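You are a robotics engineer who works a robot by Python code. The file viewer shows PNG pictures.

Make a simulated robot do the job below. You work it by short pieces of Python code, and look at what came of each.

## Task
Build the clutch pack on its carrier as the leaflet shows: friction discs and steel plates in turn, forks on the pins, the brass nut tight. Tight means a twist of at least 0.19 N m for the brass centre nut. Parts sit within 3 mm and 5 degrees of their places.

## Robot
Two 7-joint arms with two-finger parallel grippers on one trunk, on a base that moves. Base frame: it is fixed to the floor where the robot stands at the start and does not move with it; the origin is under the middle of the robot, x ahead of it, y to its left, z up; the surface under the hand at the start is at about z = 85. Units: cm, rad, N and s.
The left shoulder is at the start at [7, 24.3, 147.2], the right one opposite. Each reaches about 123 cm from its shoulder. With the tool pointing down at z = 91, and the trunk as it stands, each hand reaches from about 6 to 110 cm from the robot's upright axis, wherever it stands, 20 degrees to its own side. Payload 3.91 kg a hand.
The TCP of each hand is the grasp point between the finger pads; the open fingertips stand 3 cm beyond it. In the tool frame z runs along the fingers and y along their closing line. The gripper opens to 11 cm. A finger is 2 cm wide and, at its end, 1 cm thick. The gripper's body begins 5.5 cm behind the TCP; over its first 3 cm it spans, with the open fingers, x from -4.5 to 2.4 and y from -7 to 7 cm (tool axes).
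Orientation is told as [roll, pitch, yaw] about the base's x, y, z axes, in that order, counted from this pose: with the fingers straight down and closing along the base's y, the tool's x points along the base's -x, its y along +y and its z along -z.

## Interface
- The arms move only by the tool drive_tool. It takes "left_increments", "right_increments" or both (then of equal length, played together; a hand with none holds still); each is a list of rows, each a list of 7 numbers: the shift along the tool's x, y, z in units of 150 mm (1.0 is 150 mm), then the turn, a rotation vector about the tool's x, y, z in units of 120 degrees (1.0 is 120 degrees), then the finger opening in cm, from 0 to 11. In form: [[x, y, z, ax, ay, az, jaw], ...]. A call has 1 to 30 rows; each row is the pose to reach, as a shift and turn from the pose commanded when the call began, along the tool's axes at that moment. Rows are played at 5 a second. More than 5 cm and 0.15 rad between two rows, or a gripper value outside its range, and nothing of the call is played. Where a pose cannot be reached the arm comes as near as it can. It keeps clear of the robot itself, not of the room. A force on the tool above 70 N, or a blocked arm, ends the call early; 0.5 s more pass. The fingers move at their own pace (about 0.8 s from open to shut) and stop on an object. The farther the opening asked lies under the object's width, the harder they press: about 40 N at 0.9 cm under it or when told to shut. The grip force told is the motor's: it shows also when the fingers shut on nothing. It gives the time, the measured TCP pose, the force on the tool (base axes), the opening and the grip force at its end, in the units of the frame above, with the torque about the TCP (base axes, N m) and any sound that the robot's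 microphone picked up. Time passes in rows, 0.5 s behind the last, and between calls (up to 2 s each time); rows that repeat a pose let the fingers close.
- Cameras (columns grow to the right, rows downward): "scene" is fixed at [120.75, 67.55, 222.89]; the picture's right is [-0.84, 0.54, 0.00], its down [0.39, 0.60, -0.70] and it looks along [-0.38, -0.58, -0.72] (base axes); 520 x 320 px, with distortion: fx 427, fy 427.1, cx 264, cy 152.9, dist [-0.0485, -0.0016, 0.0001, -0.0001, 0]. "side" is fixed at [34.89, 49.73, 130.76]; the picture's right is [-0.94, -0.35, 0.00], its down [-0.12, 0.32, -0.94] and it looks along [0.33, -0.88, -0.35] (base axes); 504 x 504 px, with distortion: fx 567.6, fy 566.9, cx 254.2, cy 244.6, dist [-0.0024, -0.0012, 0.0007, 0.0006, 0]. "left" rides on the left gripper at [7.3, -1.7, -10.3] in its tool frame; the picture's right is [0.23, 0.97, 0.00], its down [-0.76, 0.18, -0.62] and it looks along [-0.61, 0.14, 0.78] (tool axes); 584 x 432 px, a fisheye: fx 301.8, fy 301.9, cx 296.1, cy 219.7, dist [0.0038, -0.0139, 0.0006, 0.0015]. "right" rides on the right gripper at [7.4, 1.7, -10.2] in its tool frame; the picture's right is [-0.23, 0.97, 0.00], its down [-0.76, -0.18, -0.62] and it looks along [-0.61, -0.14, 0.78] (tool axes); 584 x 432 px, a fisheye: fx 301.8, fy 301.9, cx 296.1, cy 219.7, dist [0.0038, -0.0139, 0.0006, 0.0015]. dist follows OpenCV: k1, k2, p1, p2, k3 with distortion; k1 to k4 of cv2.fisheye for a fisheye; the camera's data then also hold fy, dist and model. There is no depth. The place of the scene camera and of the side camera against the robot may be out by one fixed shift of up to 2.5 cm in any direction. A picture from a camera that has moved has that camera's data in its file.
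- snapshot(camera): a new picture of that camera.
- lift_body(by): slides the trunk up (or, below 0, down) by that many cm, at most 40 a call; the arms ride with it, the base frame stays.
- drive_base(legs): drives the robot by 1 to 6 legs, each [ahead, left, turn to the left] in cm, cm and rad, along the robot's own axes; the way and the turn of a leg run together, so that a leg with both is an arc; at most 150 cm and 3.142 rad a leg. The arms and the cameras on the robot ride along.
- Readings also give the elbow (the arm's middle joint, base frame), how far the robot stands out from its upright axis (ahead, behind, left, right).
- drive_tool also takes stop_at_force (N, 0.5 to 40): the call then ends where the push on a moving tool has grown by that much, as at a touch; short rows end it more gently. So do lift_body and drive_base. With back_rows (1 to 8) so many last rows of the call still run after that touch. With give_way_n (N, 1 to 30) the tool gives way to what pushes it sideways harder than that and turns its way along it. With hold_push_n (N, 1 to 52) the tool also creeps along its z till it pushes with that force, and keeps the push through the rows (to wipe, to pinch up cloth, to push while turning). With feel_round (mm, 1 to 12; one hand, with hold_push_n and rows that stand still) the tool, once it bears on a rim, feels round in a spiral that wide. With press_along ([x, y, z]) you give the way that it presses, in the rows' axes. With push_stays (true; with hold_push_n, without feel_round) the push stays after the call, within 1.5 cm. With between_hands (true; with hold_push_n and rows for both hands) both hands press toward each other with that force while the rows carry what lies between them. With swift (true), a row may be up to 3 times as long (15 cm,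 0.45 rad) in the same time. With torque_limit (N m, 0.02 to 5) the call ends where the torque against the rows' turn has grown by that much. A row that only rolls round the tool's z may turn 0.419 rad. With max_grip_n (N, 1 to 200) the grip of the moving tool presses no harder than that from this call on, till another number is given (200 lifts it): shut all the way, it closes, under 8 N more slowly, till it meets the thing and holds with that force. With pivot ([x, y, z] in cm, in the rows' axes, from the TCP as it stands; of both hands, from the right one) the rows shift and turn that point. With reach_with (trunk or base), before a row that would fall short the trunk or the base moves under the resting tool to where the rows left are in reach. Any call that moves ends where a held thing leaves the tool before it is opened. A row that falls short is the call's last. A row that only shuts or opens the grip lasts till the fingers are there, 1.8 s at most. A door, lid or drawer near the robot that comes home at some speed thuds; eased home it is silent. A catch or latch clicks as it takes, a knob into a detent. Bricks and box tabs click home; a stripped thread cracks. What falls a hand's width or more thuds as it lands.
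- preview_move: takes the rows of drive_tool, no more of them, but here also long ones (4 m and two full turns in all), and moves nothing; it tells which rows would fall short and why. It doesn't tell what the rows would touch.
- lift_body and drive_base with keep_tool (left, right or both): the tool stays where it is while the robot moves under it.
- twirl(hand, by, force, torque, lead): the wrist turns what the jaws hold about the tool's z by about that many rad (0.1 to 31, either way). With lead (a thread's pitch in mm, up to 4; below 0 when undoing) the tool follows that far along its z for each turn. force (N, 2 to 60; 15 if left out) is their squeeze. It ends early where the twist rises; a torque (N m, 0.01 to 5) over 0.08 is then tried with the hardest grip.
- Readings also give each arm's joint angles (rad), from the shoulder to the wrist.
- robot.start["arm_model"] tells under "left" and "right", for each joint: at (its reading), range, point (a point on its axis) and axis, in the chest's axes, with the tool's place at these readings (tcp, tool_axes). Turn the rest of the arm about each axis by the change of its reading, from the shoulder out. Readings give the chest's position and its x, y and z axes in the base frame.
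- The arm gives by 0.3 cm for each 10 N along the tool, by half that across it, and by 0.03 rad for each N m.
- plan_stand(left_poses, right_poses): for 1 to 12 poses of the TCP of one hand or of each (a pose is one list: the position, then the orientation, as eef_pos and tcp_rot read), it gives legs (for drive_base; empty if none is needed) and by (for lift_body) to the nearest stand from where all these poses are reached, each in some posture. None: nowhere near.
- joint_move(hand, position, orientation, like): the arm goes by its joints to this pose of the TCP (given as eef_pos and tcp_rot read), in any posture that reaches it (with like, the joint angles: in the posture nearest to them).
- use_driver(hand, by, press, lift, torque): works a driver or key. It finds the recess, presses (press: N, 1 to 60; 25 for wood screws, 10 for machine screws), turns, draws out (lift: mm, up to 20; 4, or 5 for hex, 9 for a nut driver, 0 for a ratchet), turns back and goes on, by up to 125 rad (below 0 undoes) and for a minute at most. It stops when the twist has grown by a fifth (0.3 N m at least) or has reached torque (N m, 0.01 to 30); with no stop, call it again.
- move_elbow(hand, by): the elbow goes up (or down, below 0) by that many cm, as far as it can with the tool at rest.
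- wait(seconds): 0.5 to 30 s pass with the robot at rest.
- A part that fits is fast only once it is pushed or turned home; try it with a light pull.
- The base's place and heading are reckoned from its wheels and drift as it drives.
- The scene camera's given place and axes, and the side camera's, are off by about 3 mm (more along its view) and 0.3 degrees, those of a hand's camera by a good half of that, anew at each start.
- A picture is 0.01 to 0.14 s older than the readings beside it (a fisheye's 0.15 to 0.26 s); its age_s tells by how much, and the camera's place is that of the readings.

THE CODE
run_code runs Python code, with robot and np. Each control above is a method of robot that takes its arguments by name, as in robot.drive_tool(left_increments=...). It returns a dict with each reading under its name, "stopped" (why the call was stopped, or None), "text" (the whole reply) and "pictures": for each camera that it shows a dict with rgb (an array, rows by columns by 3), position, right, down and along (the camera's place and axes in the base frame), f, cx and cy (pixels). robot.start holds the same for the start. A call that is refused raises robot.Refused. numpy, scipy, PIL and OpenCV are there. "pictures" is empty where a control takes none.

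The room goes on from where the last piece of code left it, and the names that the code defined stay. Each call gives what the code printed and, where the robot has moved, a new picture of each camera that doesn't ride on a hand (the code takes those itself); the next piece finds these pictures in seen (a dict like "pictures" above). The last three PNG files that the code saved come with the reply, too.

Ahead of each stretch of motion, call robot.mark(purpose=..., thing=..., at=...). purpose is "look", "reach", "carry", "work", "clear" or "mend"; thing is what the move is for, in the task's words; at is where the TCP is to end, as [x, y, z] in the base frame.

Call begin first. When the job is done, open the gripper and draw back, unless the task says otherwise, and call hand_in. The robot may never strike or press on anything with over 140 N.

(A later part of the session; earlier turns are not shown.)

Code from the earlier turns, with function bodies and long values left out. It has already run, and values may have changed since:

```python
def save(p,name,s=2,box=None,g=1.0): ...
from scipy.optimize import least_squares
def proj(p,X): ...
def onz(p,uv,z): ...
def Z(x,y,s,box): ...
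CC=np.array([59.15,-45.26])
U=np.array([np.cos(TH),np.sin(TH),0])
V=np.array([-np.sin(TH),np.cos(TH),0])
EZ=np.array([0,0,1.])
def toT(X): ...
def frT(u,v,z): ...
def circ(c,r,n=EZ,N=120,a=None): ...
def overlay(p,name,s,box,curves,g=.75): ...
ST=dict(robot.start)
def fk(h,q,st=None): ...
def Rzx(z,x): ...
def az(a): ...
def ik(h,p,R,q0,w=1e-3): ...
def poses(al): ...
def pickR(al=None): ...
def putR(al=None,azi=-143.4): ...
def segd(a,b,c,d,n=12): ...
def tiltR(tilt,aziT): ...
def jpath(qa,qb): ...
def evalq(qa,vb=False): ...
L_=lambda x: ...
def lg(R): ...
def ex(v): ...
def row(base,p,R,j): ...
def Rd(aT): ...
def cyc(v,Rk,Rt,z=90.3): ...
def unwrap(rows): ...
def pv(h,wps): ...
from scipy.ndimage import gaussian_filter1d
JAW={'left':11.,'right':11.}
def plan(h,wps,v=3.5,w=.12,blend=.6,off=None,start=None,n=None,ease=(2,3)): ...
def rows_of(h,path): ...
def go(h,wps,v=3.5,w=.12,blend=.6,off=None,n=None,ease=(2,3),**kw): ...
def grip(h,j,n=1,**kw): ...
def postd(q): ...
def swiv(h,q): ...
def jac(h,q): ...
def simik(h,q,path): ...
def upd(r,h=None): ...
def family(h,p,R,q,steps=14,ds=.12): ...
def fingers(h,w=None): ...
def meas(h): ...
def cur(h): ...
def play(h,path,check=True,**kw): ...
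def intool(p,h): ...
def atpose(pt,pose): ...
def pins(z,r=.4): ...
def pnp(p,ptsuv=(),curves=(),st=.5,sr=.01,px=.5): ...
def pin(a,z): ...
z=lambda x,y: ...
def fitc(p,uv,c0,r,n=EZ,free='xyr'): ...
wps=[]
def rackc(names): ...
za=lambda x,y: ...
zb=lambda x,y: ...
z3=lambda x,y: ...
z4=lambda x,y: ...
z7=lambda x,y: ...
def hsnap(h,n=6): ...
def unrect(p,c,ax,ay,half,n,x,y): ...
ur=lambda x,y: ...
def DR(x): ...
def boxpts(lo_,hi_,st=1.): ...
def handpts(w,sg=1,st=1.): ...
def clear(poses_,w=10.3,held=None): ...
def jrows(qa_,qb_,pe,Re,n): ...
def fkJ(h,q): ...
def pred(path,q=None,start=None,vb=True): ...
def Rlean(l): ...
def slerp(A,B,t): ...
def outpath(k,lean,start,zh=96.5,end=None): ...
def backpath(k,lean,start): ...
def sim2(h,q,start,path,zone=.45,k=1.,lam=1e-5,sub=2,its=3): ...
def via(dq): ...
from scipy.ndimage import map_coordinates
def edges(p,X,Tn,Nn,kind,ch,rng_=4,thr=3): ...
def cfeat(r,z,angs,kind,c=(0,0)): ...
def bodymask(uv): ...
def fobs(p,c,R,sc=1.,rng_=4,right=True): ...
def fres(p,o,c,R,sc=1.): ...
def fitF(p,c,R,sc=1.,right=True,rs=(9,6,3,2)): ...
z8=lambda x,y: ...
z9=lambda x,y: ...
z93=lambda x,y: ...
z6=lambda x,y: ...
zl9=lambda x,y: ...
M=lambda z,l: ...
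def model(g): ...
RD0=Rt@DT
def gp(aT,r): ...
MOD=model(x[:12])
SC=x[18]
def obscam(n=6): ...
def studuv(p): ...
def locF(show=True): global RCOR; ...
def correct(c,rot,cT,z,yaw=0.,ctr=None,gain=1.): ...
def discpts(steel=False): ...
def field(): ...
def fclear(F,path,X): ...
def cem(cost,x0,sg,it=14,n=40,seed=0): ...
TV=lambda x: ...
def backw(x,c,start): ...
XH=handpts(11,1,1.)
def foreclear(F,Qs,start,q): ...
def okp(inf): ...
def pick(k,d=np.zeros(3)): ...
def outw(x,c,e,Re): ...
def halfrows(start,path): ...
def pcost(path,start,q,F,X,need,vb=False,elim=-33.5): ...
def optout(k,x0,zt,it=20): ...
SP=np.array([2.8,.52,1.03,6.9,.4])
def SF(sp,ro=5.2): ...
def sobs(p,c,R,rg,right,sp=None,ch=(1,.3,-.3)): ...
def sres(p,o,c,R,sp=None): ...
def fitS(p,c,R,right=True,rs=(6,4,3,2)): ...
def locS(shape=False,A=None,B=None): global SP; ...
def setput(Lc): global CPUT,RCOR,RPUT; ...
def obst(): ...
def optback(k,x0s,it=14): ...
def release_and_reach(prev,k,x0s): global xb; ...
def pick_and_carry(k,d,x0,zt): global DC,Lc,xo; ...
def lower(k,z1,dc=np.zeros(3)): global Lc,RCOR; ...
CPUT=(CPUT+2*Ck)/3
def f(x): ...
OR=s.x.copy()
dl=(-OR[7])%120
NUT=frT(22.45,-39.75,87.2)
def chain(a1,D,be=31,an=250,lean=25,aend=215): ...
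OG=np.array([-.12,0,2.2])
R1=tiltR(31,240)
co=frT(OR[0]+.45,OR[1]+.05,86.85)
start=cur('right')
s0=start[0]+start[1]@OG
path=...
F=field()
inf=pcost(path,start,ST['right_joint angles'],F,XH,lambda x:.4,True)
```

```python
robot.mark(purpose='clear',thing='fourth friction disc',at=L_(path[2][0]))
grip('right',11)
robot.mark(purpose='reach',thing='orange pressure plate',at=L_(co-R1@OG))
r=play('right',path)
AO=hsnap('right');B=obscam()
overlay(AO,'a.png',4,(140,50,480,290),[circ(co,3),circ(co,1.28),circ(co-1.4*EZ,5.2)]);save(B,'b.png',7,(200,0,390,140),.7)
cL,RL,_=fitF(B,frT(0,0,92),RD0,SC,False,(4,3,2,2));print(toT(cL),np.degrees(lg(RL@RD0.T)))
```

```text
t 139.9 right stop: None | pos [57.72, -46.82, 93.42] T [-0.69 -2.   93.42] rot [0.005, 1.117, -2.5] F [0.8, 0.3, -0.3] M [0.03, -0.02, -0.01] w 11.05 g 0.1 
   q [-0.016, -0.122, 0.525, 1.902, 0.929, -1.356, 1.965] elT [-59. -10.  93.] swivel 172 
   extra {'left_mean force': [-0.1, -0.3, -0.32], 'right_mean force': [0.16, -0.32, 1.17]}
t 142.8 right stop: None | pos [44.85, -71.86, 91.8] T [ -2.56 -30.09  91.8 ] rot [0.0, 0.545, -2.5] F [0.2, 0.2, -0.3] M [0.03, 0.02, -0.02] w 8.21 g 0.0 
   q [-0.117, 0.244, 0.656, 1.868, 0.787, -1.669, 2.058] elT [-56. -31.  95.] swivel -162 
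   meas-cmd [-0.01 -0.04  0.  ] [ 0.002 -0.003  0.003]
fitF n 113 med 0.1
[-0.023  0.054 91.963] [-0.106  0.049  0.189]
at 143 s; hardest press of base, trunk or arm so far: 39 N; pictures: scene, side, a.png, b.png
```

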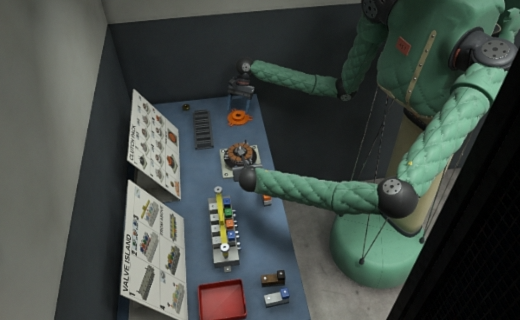

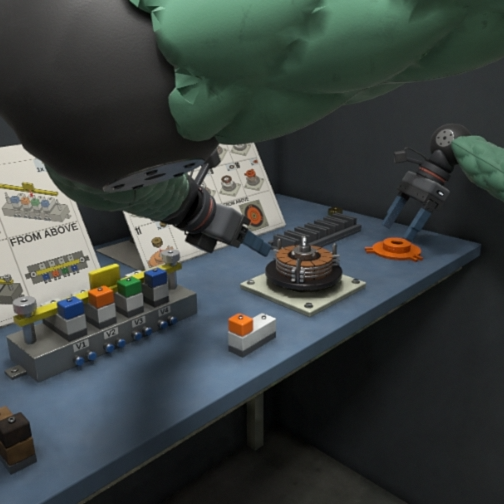

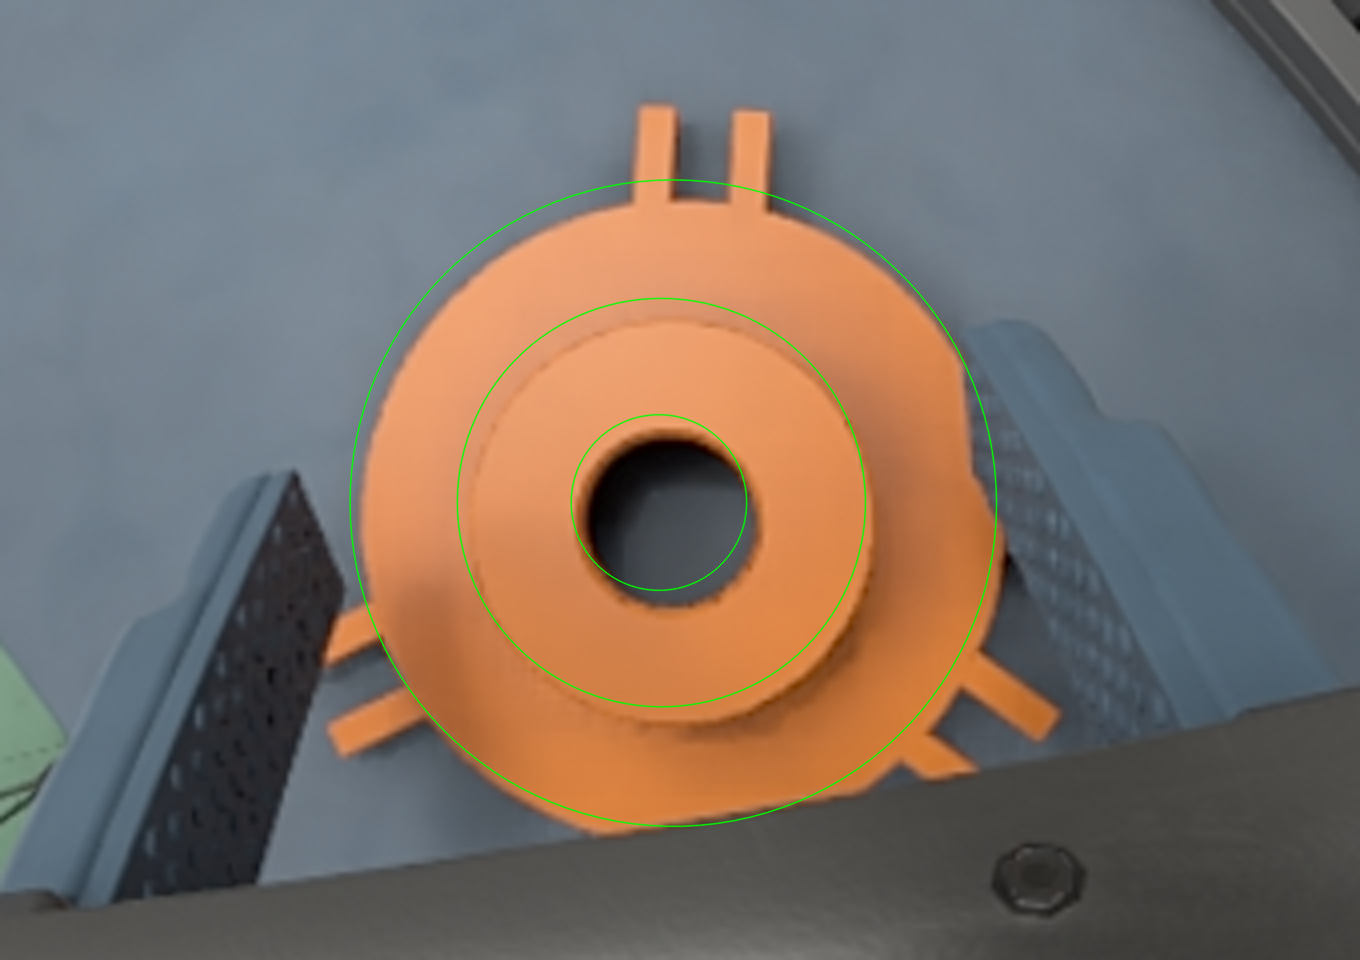

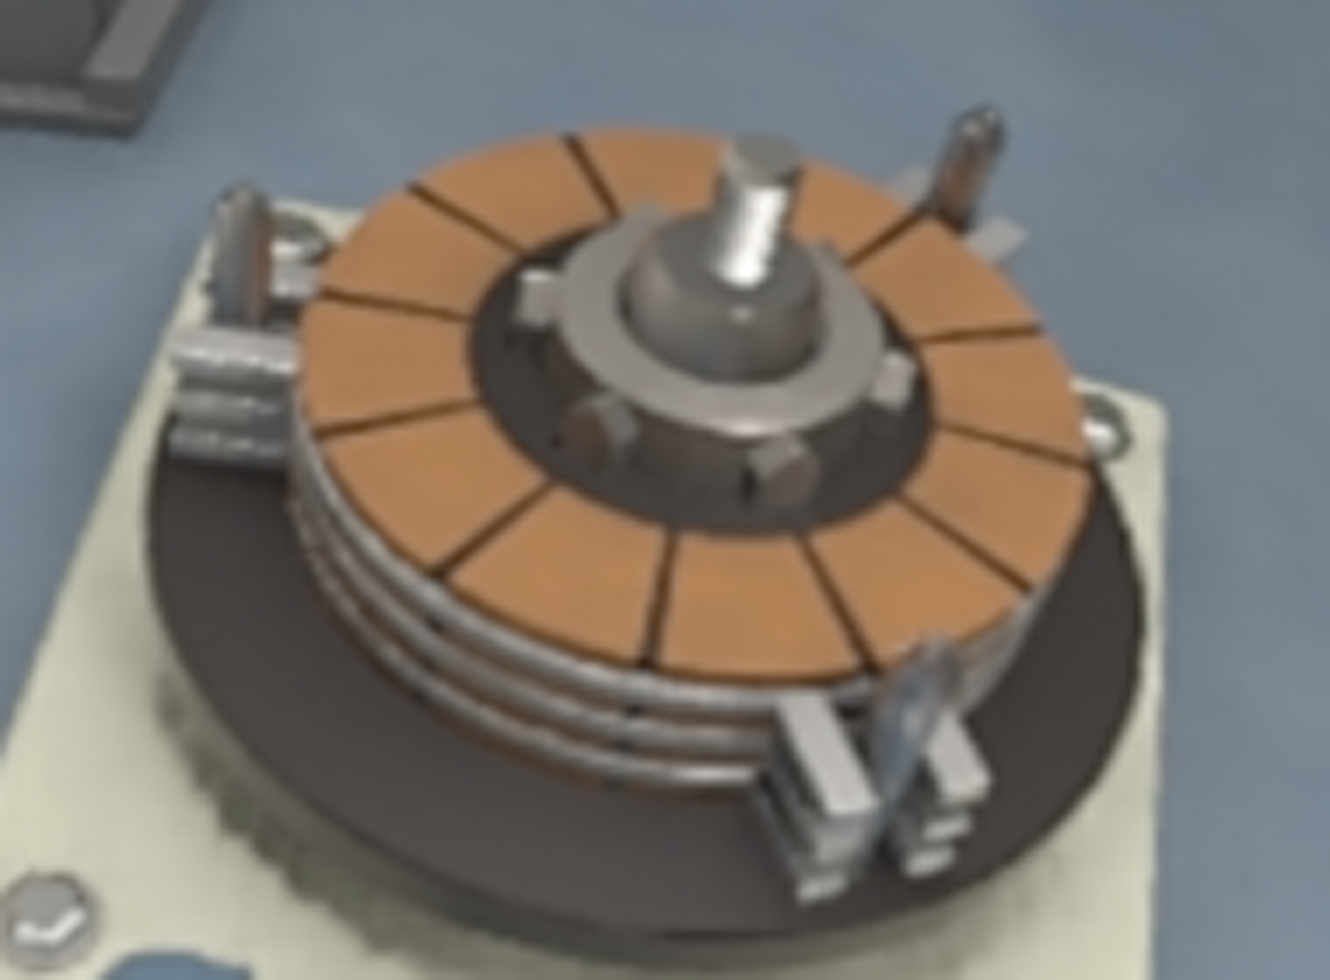

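```python
import inspect
AO=hsnap('right')
box=(140,50,480,290)
pts=np.array([Z(x,y,4,box) for x,y in [(472,520),(672,322),(873,520),(672,724)]])
print(pts)
save(AO,'ao.png',4,box)
overlay(AO,'ao2.png',4,box,[circ(co,3.0),circ(co,1.28),circ(co-1.41*EZ,5.23)])
print(toT(AO['position']), toT(cur('right')[0]), toT(meas('right')[0]))
```

```text
[[257.625 179.625]
 [307.625 130.125]
 [357.875 179.625]
 [307.625 230.625]]
[ -0.898 -30.24  104.359] [ -2.554 -30.064  91.798] [ -2.56  -30.091  91.8  ]
at 143 s; hardest press of base, trunk or arm so far: 39 N; pictures: ao.png, ao2.png
```

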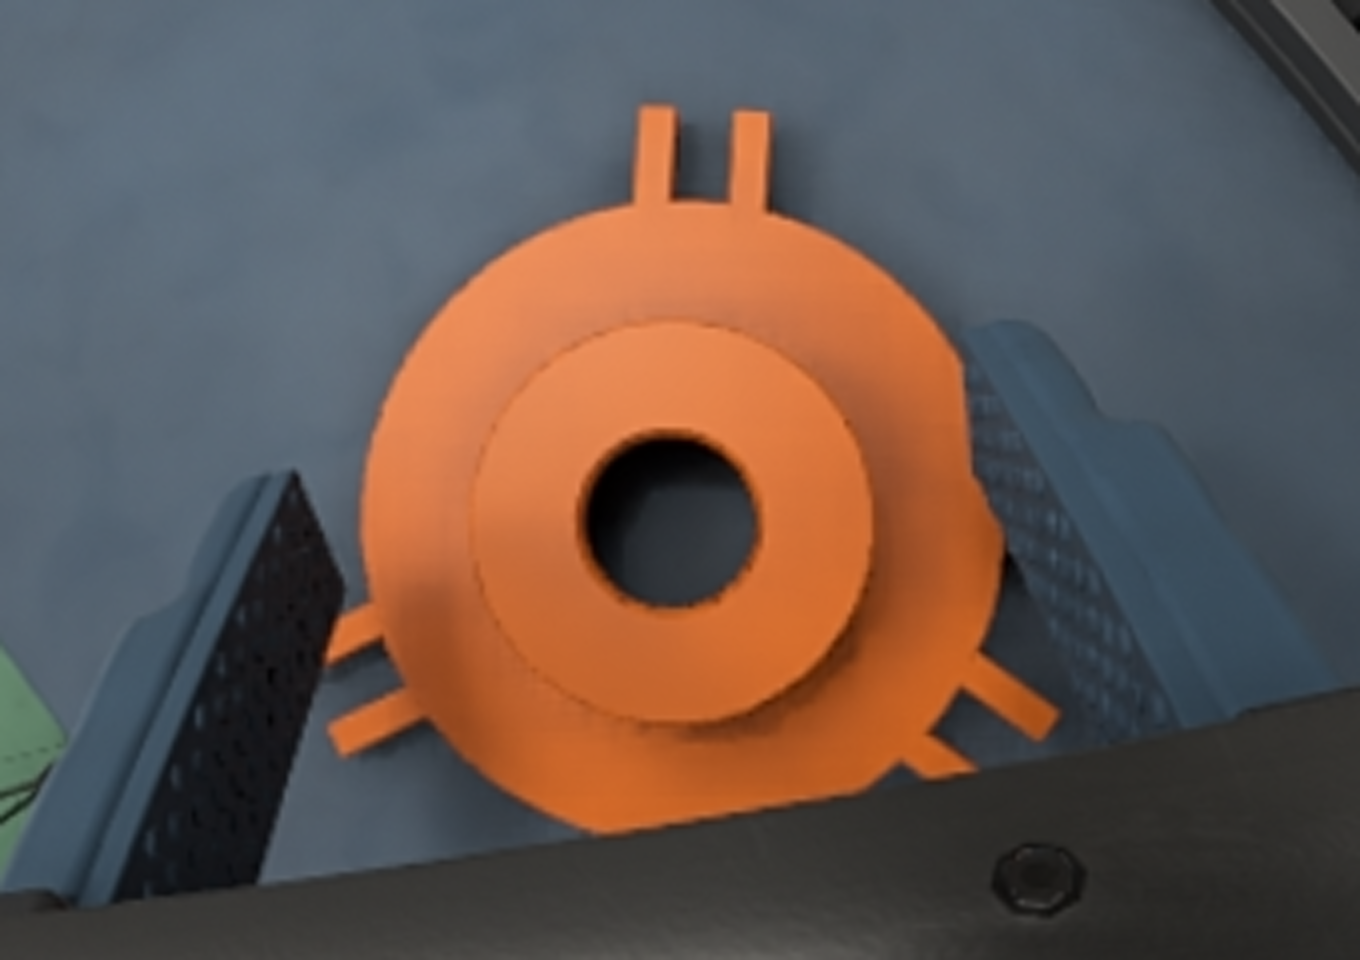

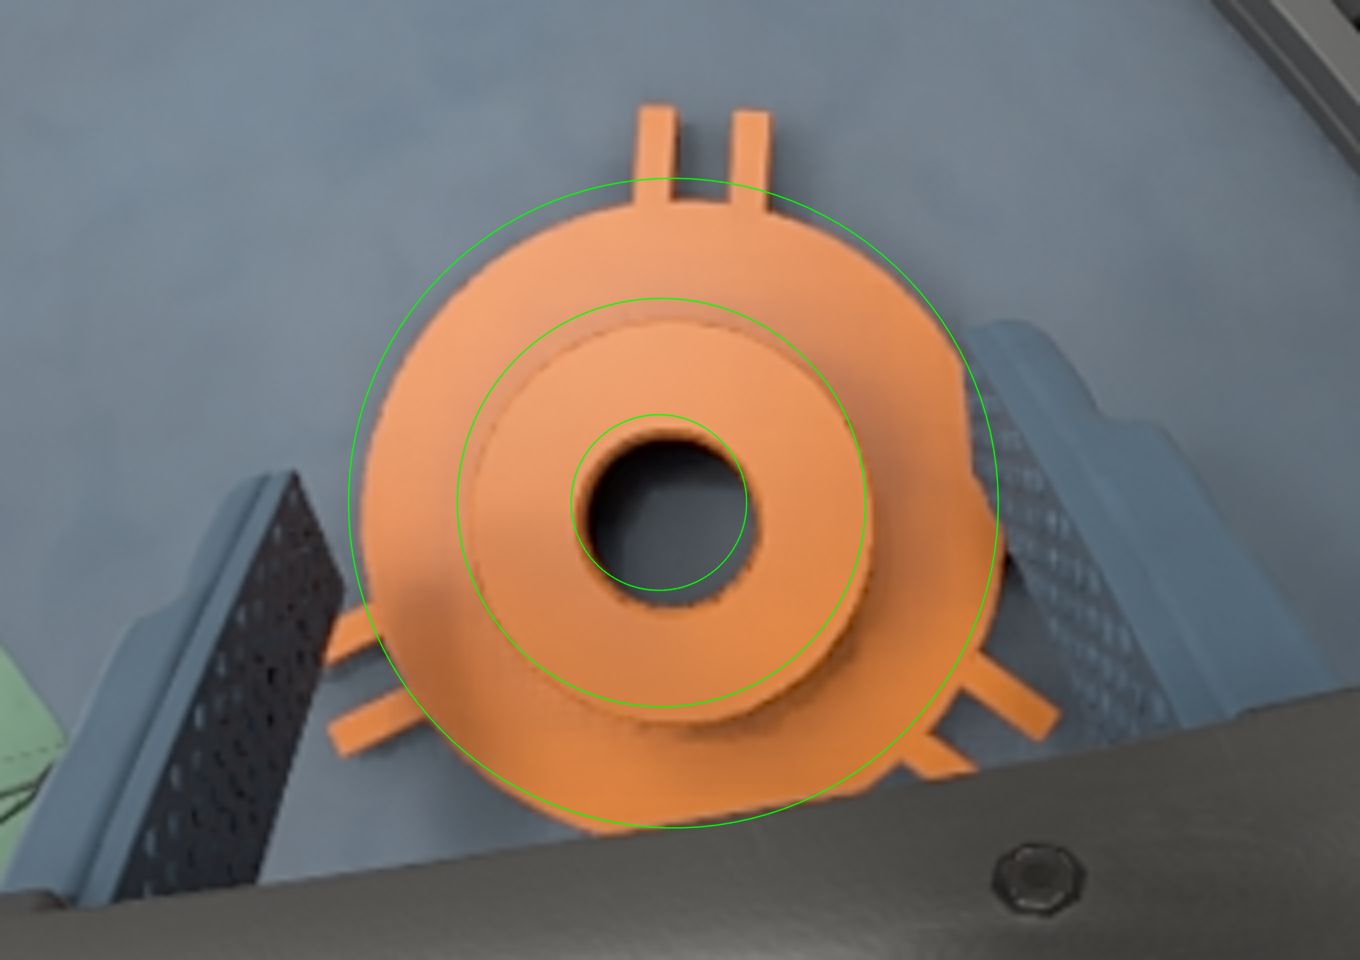

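```python
print(SP)
try: print([(f if not isinstance(f,(tuple,list)) else [np.shape(x) if hasattr(x,'shape') else x for x in f]) for f in SF][:12])
except Exception as e: print(e)
from scipy.ndimage import gaussian_filter
def orng(p):
    a=p['rgb'].astype(float); return (a[...,0]-a[...,2])
def radial(p,c,z,angs,r0,r1,chan,sign,N=80):
    out=[]
    for a in angs:
        rs=np.linspace(r0,r1,N)
        X=np.array([c[0],c[1],z])+rs[:,None]*(np.cos(np.radians(a))*U+np.sin(np.radians(a))*V)
        uv=proj(p,X)
        val=map_coordinates(chan,[uv[:,1],uv[:,0]],order=1)
        g=sign*np.gradient(gaussian_filter1d(val,3))
        i=np.argmax(g[3:-3])+3
        w=np.clip(g[max(i-8,0):i+9]-0.5*g[i],0,None); ii=(w*np.arange(max(i-8,0),min(i+9,N))).sum()/max(w.sum(),1e-9)
        out.append((a,np.interp(ii,np.arange(N),rs),g[i]))
    return np.array(out)
def cfit(o):
    a=np.radians(o[:,0]); P_=np.c_[o[:,1]*np.cos(a),o[:,1]*np.sin(a)]
    s=least_squares(lambda x:np.hypot(*(P_-x[:2]).T)-x[2],[0,0,o[:,1].mean()],loss='soft_l1',f_scale=.02)
    return s.x, np.std(s.fun)
cb=np.mean([onz(AO,u,86.7) for u in pts],0); print(toT(cb))
ch=AO['rgb'][...,0].astype(float)
angs=[a for a in range(0,360,4)]
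o=radial(AO,cb,85.3,angs,4.7,5.7,ch,-1)
ok=o[:,2]>np.percentile(o[:,2],50)
print(cfit(o[ok]), o[ok][:,0])
o=radial(AO,cb,86.7,angs,0.9,1.7,ch,1); print(cfit(o))
for u in pts: print(np.linalg.norm(onz(AO,u,86.7)-cb))
for x,y in [(657,105),(753,111),(336,742),(1051,727)]:
    X=toT(onz(AO,Z(x,y,4,box),85.3))-toT(cb); print(np.hypot(*X[:2]),np.degrees(np.arctan2(X[1],X[0])))
```

```text
[2.727 0.496 1.041 6.825 0.4  ]
'function' object is not iterable
[ -2.081 -29.489  86.7  ]
(array([-0.   ,  0.033,  5.154]), np.float64(0.11194402600795825)) [  0.   8.  12.  16.  20.  24.  28.  32.  44.  48.  60.  64.  68.  76.  80.  84.  88.  92.  96. 100. 104. 108. 112. 116. 124. 212. 216. 224. 228.
 236. 240. 244. 248. 252. 260. 268. 284. 288. 300. 304. 308. 312. 344. 348. 356.]
(array([-0.015,  0.01 ,  1.284]), np.float64(0.03092553835951697))
2.9880395384586413
2.938564288527121
2.950720730948397
3.01125232587201
6.825087513313752 51.585116210140875
6.794852963897282 38.50378640719602
6.879376414348273 171.52139568069353
6.884297837447563 -68.98019269814839
at 143 s; hardest press of base, trunk or arm so far: 39 N; pictures: none, as the robot has not moved
```

```python
co=frT(-2.08,-29.48,86.76)
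try:
    print(type(wps), [ (np.shape(x) for x in w) and [np.shape(x) for x in w] for w in wps])
except Exception as e: print(e)
path=plan('right',[(co,R1,7.2)],v=1.2,off=OG)
print(len(path), [np.shape(x) for x in path[0]] if isinstance(path,list) else [np.shape(x) for x in path])
pred(path)
```

```text
<class 'list'> [[(3,), (3, 3)], [(3,), (3, 3)], [(3,), (3, 3)], [(3,), (3, 3)], [(3,), (3, 3)], [(3,), (3, 3)], [(3,), (3, 3)]]
6 [(3,), (3, 3), ()]
  elbow v [-31. -32. -32. -32. -32. -33.] margin 0.35 q2min 0.25 end [-0.15  0.27  0.62  1.82  0.81 -1.59  2.05]
at 143 s; hardest press of base, trunk or arm so far: 39 N; pictures: none, as the robot has not moved
```

```python
robot.mark(purpose='reach',thing='orange pressure plate',at=L_(path[-1][0]))
r=play('right',path,stop_at_force=4)
print(r['stopped'])
if r['stopped'] is None:
    r=grip('right',4.9)
    print(r['text'][:900])
AO2=hsnap('right')
overlay(AO2,'ao2.png',4,box,[circ(co,3.0),circ(co,1.28),circ(co-1.41*EZ,5.2)])
```

```text
t 144.5 right stop: None | pos [44.72, -72.1, 88.76] T [ -2.58 -30.36  88.76] rot [0.0, 0.544, -2.501] F [0.0, -0.2, 2.3] M [-0.07, -0.12, -0.04] w 7.24 g 0.0 
   q [-0.124, 0.234, 0.651, 1.819, 0.78, -1.625, 2.019] elT [-56. -30.  95.] swivel -161 
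   meas-cmd [0.01 0.01 0.05] [ 0.002 -0.002  0.002]
None
t 145.1 right stop: None | pos [44.67, -72.12, 88.88] T [ -2.62 -30.4   88.88] rot [0.002, 0.539, -2.499] F [0.0, 0.9, 3.3] M [0.17, 0.19, 0.02] w 5.9 g 40.2 
   q [-0.126, 0.236, 0.649, 1.822, 0.773, -1.625, 2.021] elT [-57. -30.  95.] swivel -161 
   extra {'left_mean force': [-0.12, 0.26, -0.11], 'right_mean force': [0.28, 0.23, 2.47]}
time: 145.1
left_eef_pos: [65.75, -29.63, 99.55]
left_tcp_rot: [-0.001, 0.936, 1.161]
left_contact_force: [-0.4, -0.4, -0.3]
left_mean force: [-0.12, 0.26, -0.11]
left_wrist_torque: [0.02, 0.01, -0.04]
left_width: 6.17
left_grip_force: 0.0
left_joint angles: [1.239, 0.309, -1.77, 1.37, -0.827, 0.778, -1.436]
left_elbow: [48.45, 25.66, 129.27]
right_eef_pos: [44.67, -72.12, 88.88]
right_tcp_rot: [0.002, 0.539, -2.499]
right_contact_force: [0.0, 0.9, 3.3]
right_mean force: [0.28, 0.23, 2.47]
right_wrist_torque: [0.17, 0.19, 0.02]
right_width: 5.9
right_grip_force: 40.2
right_joint angles: [-0.126, 0.236, 0.649, 1.822, 0.773, -1.625, 2.021]
right_elbow: [-4.92, -50.58, 95.2]
right joints allow a turn about the tool's z of: [2.793, -5.585]
trunk travel left (down, up): [-91.7, 2.3]
robot x, y, heading: [-8.19, -11.28, -0.004]
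stands out: [86.7, 27.0, 45.9, 72.8]
chest position: [-7.12, -11.8
at 145 s; hardest press of base, trunk or arm so far: 39 N; pictures: scene, side, ao2.png
```

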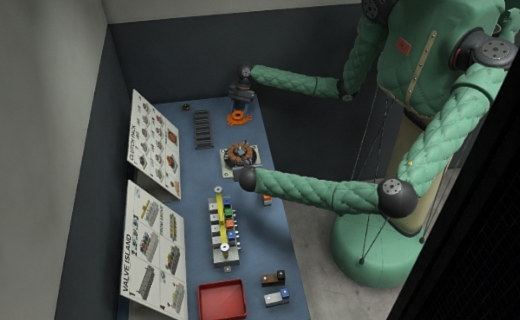

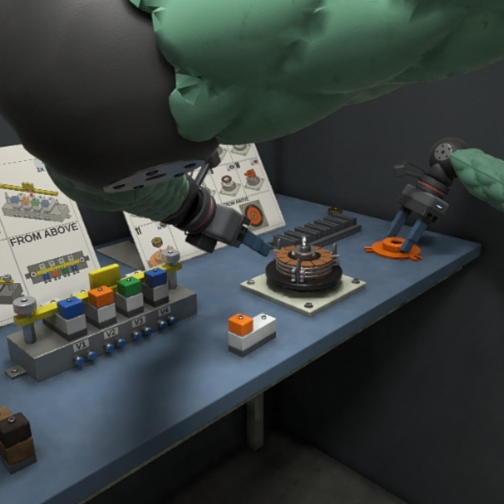

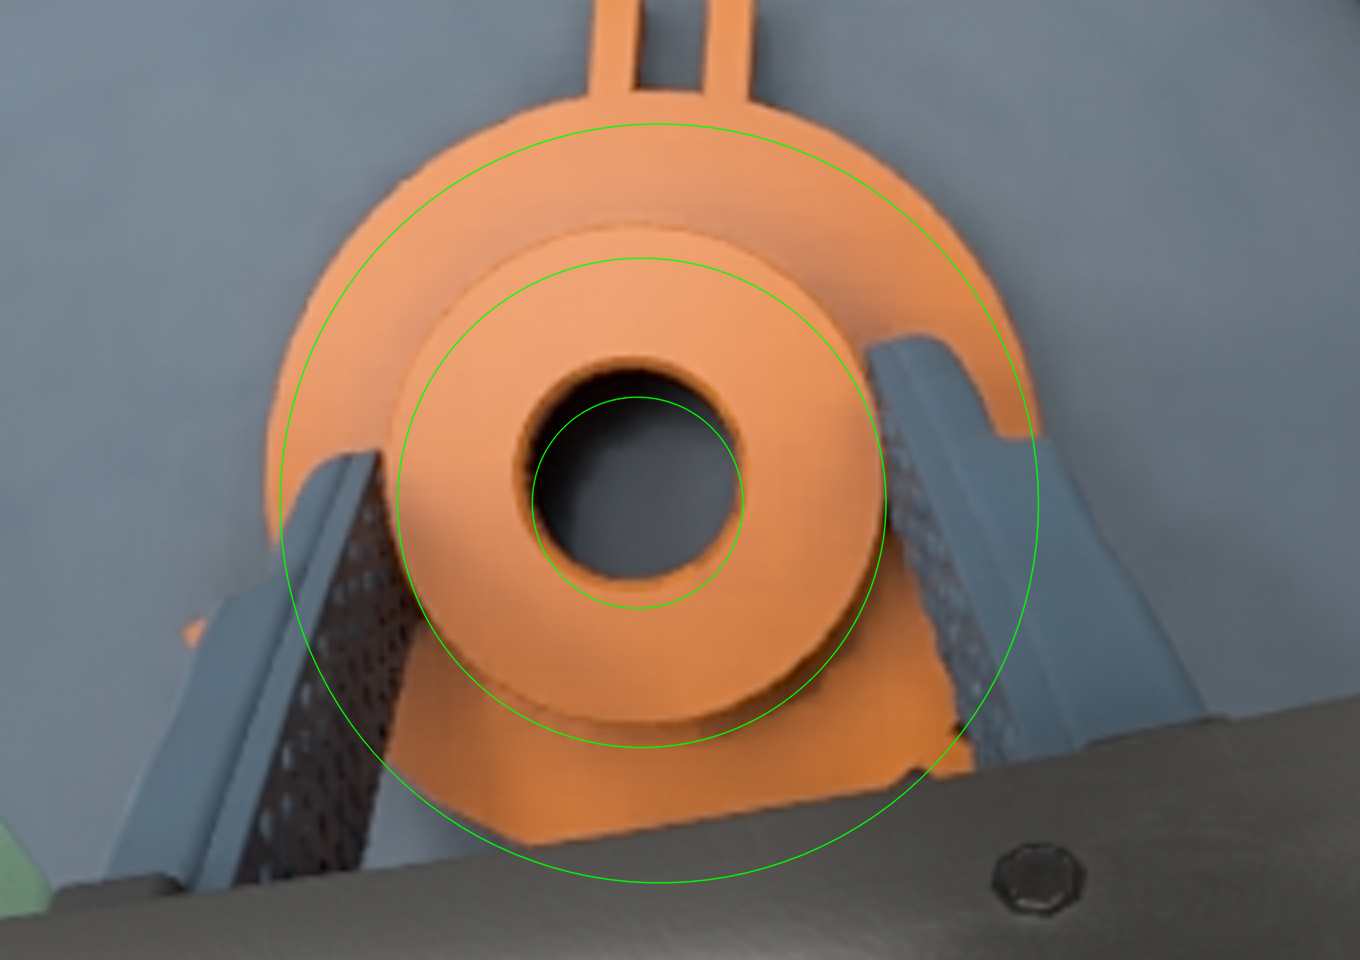

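```python
def fitO(p,c0,R0=None):
    # hole + flange circles, horizontal plate; returns boss-top centre
    ch=p['rgb'][...,0].astype(float)
    c=c0.copy()
    for it in range(3):
        o=radial(p,c,c[2]-1.41,range(0,360,3),4.7,5.7,ch,-1)
        ok=(o[:,2]>0.5*np.percentile(o[:,2],90))
        x,s=cfit(o[ok]); 
        res=np.abs(np.hypot(o[:,1]*np.cos(np.radians(o[:,0]))-x[0],o[:,1]*np.sin(np.radians(o[:,0]))-x[1])-x[2])
        ok&=res<.08
        x,s=cfit(o[ok])
        cf=c-1.41*EZ+x[0]*U+x[1]*V
        k=RFL/x[2]
        cf=p['position']+(cf-p['position'])*k
        c=cf+1.41*EZ
    return c,s,ok.sum()
RFL=5.154*6.825/6.846
c1,s,n_=fitO(AO,co); print(toT(c1),s,n_)
c2,s,n_=fitO(AO2,co+TV([.15,.3,.2])); print(toT(c2),s,n_)
pc,Rc=cur('right')[:2]
print('in tool',Rc.T@(c2-pc))
box2=(140,10,480,290)
overlay(AO2,'ao2.png',4,box2,[circ(c2,2.97),circ(c2,1.28),circ(c2-1.41*EZ,RFL)]+[np.array([c2-1.41*EZ+rr*(np.cos(np.radians(a))*U+np.sin(np.radians(a))*V) for rr in np.linspace(5,6.825,10)]) for a in (44.85,164.85,284.85)])
```

```text
[ -2.114 -29.517  86.967] 0.017593408431230525 84
[ -1.863 -29.202  87.329] 0.013436762687406763 67
in tool [0.46  0.048 1.904]
at 145 s; hardest press of base, trunk or arm so far: 39 N; pictures: ao2.png
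```

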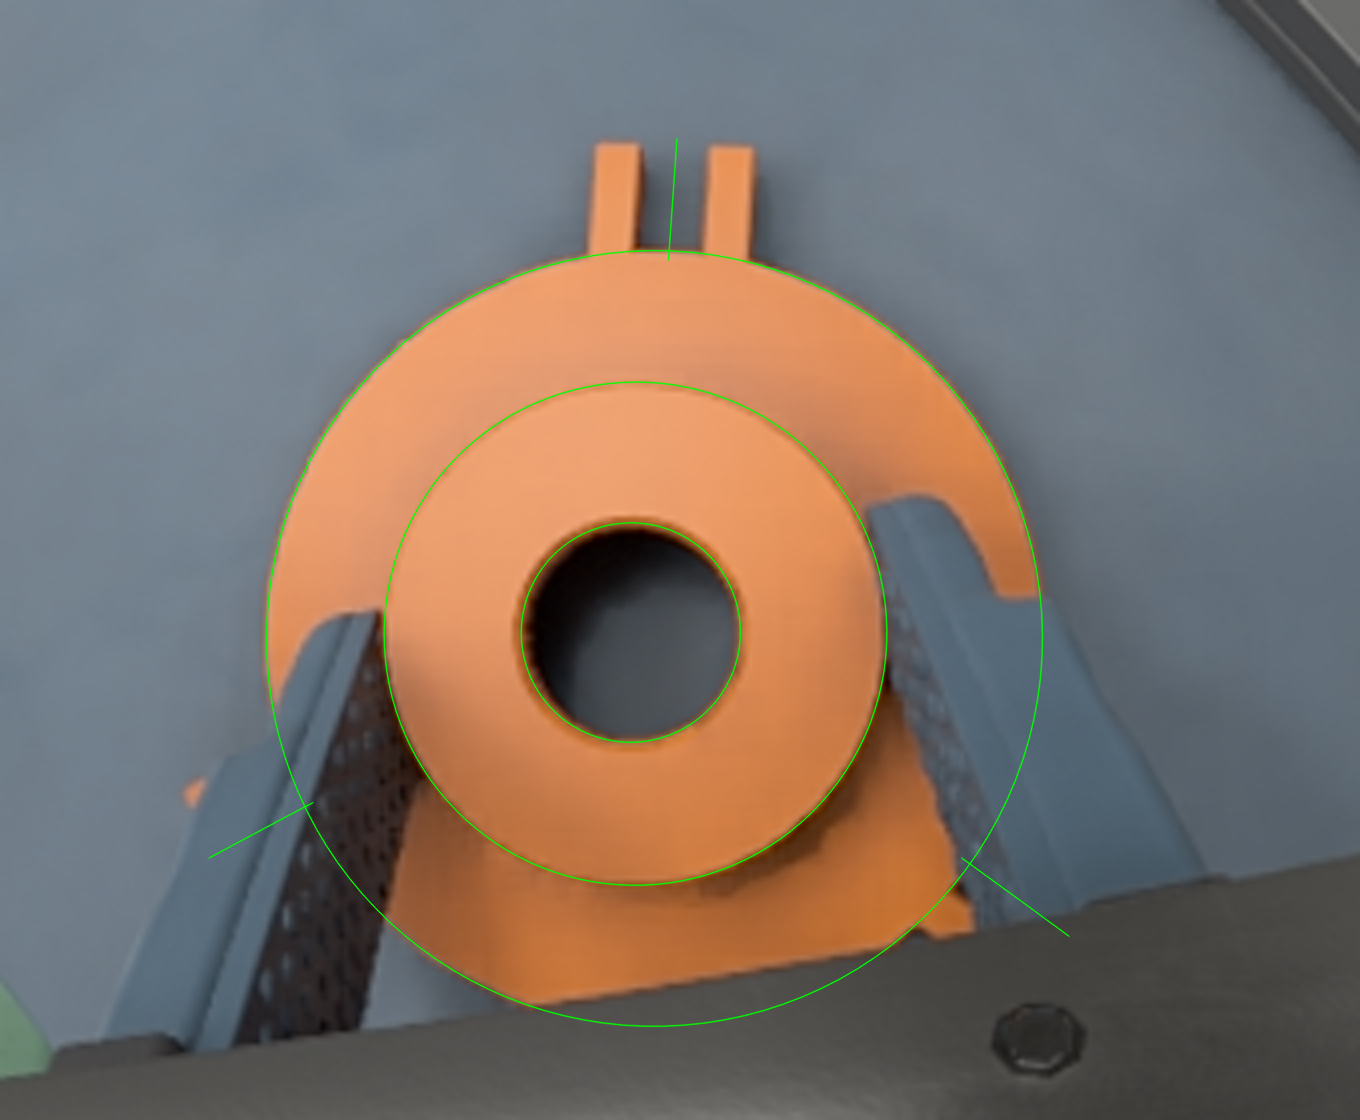

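```python
RFL=5.2
c2,s,n_=fitO(AO2,c2); OG2=Rc.T@(c2-pc); print(toT(c2),OG2)
R2=tiltR(31,240-44.85)
hov=frT(0,0,98.6)+CPUT
wps=[(c2+TV([0,0.5,4]),R1),(frT(-0.2,-9,98.8),slerp(R1,R2,.8)),(hov,R2)]
path=plan('right',wps,off=OG2)
print(len(path))
for x in path: print(toT(x[0]+x[1]@OG2), x[2])
pred(path)
```

```text
[ -1.874 -29.185  87.145] [0.372 0.03  2.067]
13
[ -1.868 -28.993  88.175] 4.900000000000001
[ -1.834 -28.374  90.053] 4.900000000000001
[ -1.669 -26.286  91.961] 4.900000000000001
[ -1.421 -23.362  93.213] 4.900000000000001
[ -1.164 -20.341  94.39 ] 4.900000000000001
[ -0.907 -17.319  95.565] 4.900000000000001
[ -0.65  -14.296  96.74 ] 4.900000000000001
[ -0.394 -11.265  97.864] 4.900000000000001
[-0.148 -8.164 98.556] 4.900000000000001
[ 0.084 -4.954 98.59 ] 4.900000000000001
[ 0.255 -2.525 98.478] 4.900000000000001
[ 0.369 -0.904 98.398] 4.900000000000001
[ 0.426 -0.094 98.358] 4.900000000000001
  elbow v [-31. -31. -30. -28. -26. -23. -20. -16. -12.  -8.  -5.  -3.  -2.] margin 0.15 q2min -0.24 end [ 0.09 -0.24  0.33  2.1  -0.13 -1.57  2.86]
at 145 s; hardest press of base, trunk or arm so far: 39 N; pictures: none, as the robot has not moved
```

```python
robot.mark(purpose='carry',thing='orange pressure plate',at=L_(path[-1][0]-4.7*EZ))
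r=play('right',path)
AO3=hsnap('right'); BO3=obscam()
pc,Rc=cur('right')[:2]; c3=pc+Rc@OG2
def ocurves(c,yaw=0): return [circ(c,3.0),circ(c,1.28),circ(c-1.41*EZ,RFL)]+[np.array([c-1.41*EZ+rr*(np.cos(np.radians(a))*U+np.sin(np.radians(a))*V) for rr in np.linspace(5.2,6.825,10)]) for a in (yaw,yaw+120,yaw+240)]
overlay(AO3,'a.png',4,box2,ocurves(c3)+[MOD[k]+CPUT for k in ('p0','p120','p240','st')])
overlay(BO3,'b.png',6,(180,0,410,150),ocurves(c3-CPUT)+[MOD[k] for k in ('p0','p120','p240','st')])
```

```text
t 148.7 right stop: None | pos [58.03, -45.23, 99.77] T [-1.04 -0.42 99.77] rot [0.002, 0.538, 2.995] F [-0.2, -0.6, -4.5] M [0.01, 0.02, 0.0] w 5.89 g 40.0 
   q [0.056, -0.143, 0.26, 2.107, -0.073, -1.581, 2.965] elT [-56.  -7.  94.] swivel 170 
   meas-cmd [-0.12  0.01 -0.17] [-0.001  0.003 -0.004]
at 149 s; hardest press of base, trunk or arm so far: 39 N; pictures: scene, side, a.png, b.png
```

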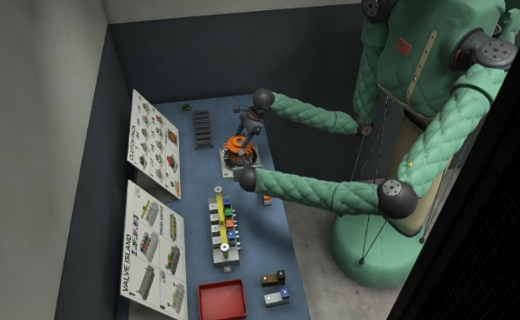

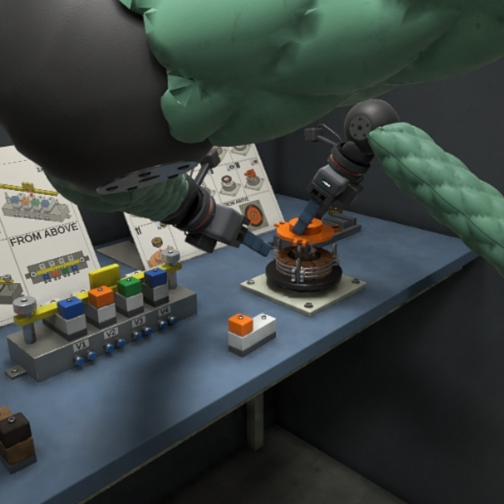

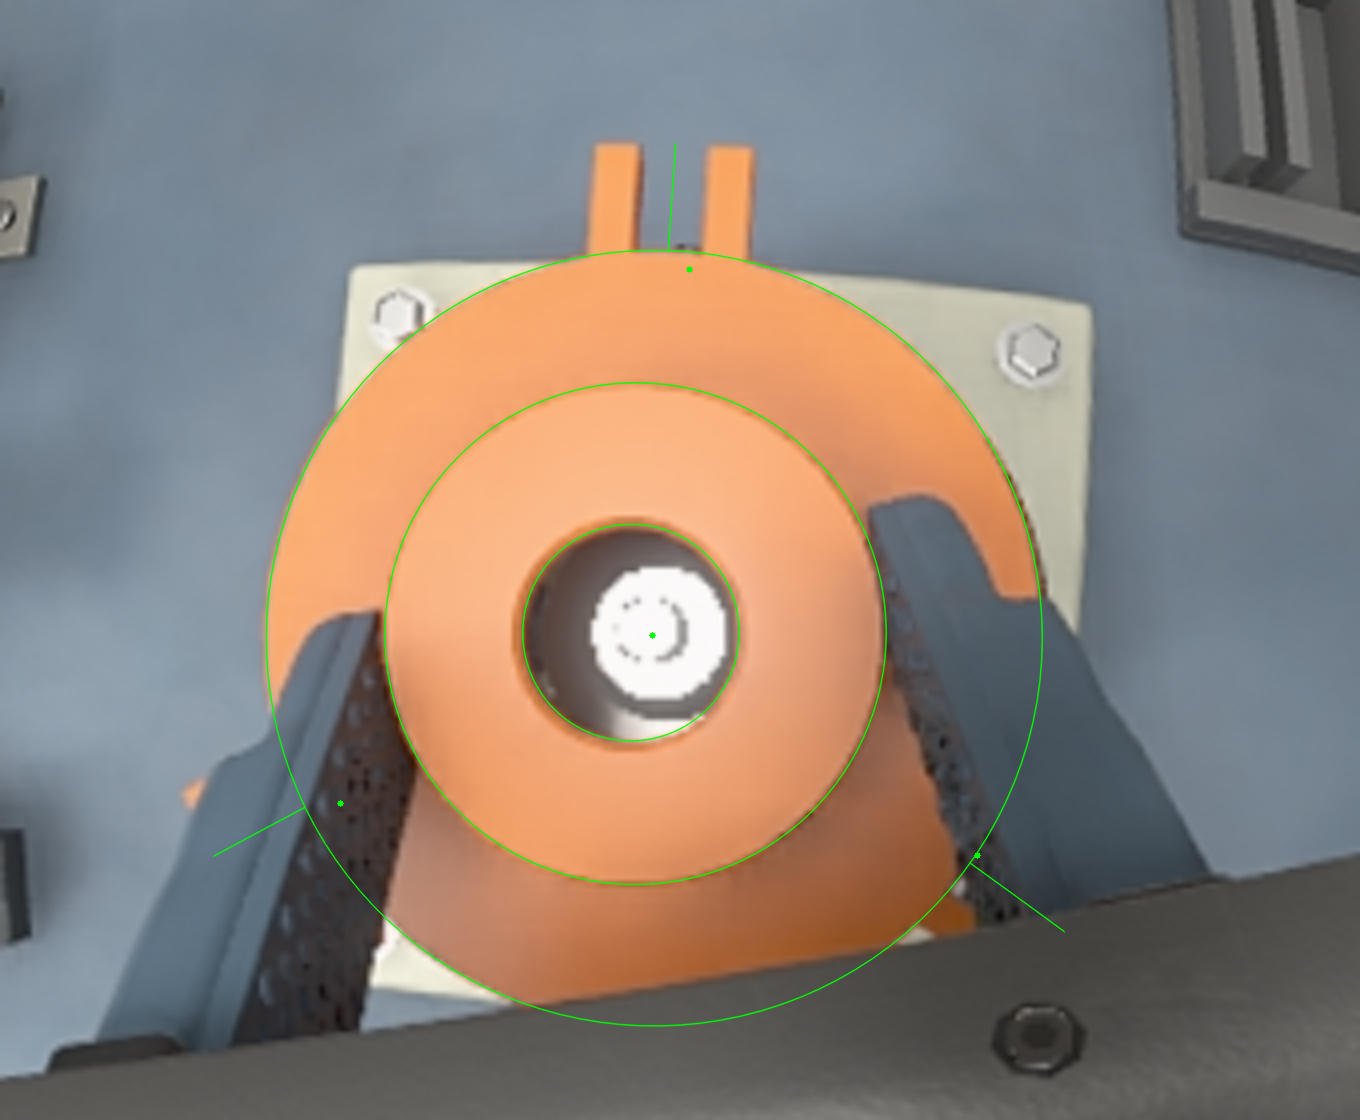

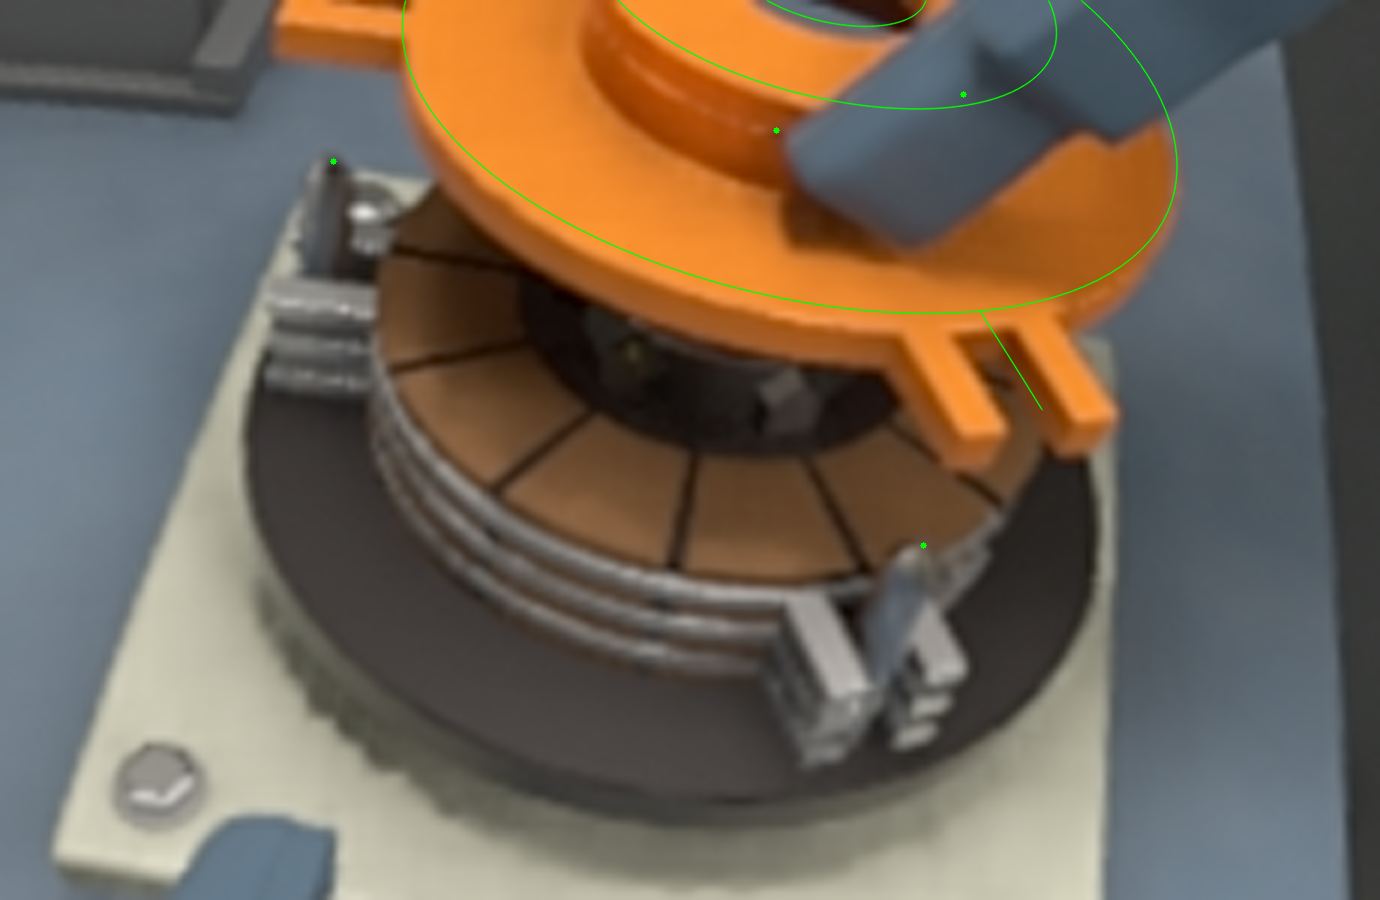

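```python
stx=onz(AO3,Z(650,631,4,box2),95.66-0.05); print(toT(stx),toT(c3))
tgt=np.array([stx[0],stx[1],c3[2]-2.75])
r=go('right',[(tgt,R2)],v=1.2,off=OG2,stop_at_force=4)
AO4=hsnap('right'); BO4=obscam()
pc,Rc=cur('right')[:2]; c4=pc+Rc@OG2
dO=np.array([stx[0]-CC[0],stx[1]-CC[1],-0.05])
overlay(AO4,'a.png',4,box2,ocurves(c4)+[MOD[k]+dO for k in ('p0','p120','p240','st','sh')])
overlay(BO4,'b.png',6,(180,0,410,150),ocurves(c4-dO)+[MOD[k] for k in ('p0','p120','p240','st')])
```

```text
[ 0.47  -0.075 95.61 ] [ 0.388 -0.094 98.306]
t 150.4 right stop: None | pos [58.32, -45.28, 96.99] T [-0.75 -0.35 96.99] rot [0.004, 0.542, 3.001] F [0.1, 0.6, -4.9] M [0.03, 0.06, 0.02] w 5.89 g 40.3 
   q [0.033, -0.145, 0.264, 2.07, -0.07, -1.518, 2.965] elT [-57.  -7.  94.] swivel 170 
   meas-cmd [ 0.12  0.06 -0.15] [-0.004 -0.001  0.001]
at 150 s; hardest press of base, trunk or arm so far: 39 N; pictures: scene, side, a.png, b.png
```

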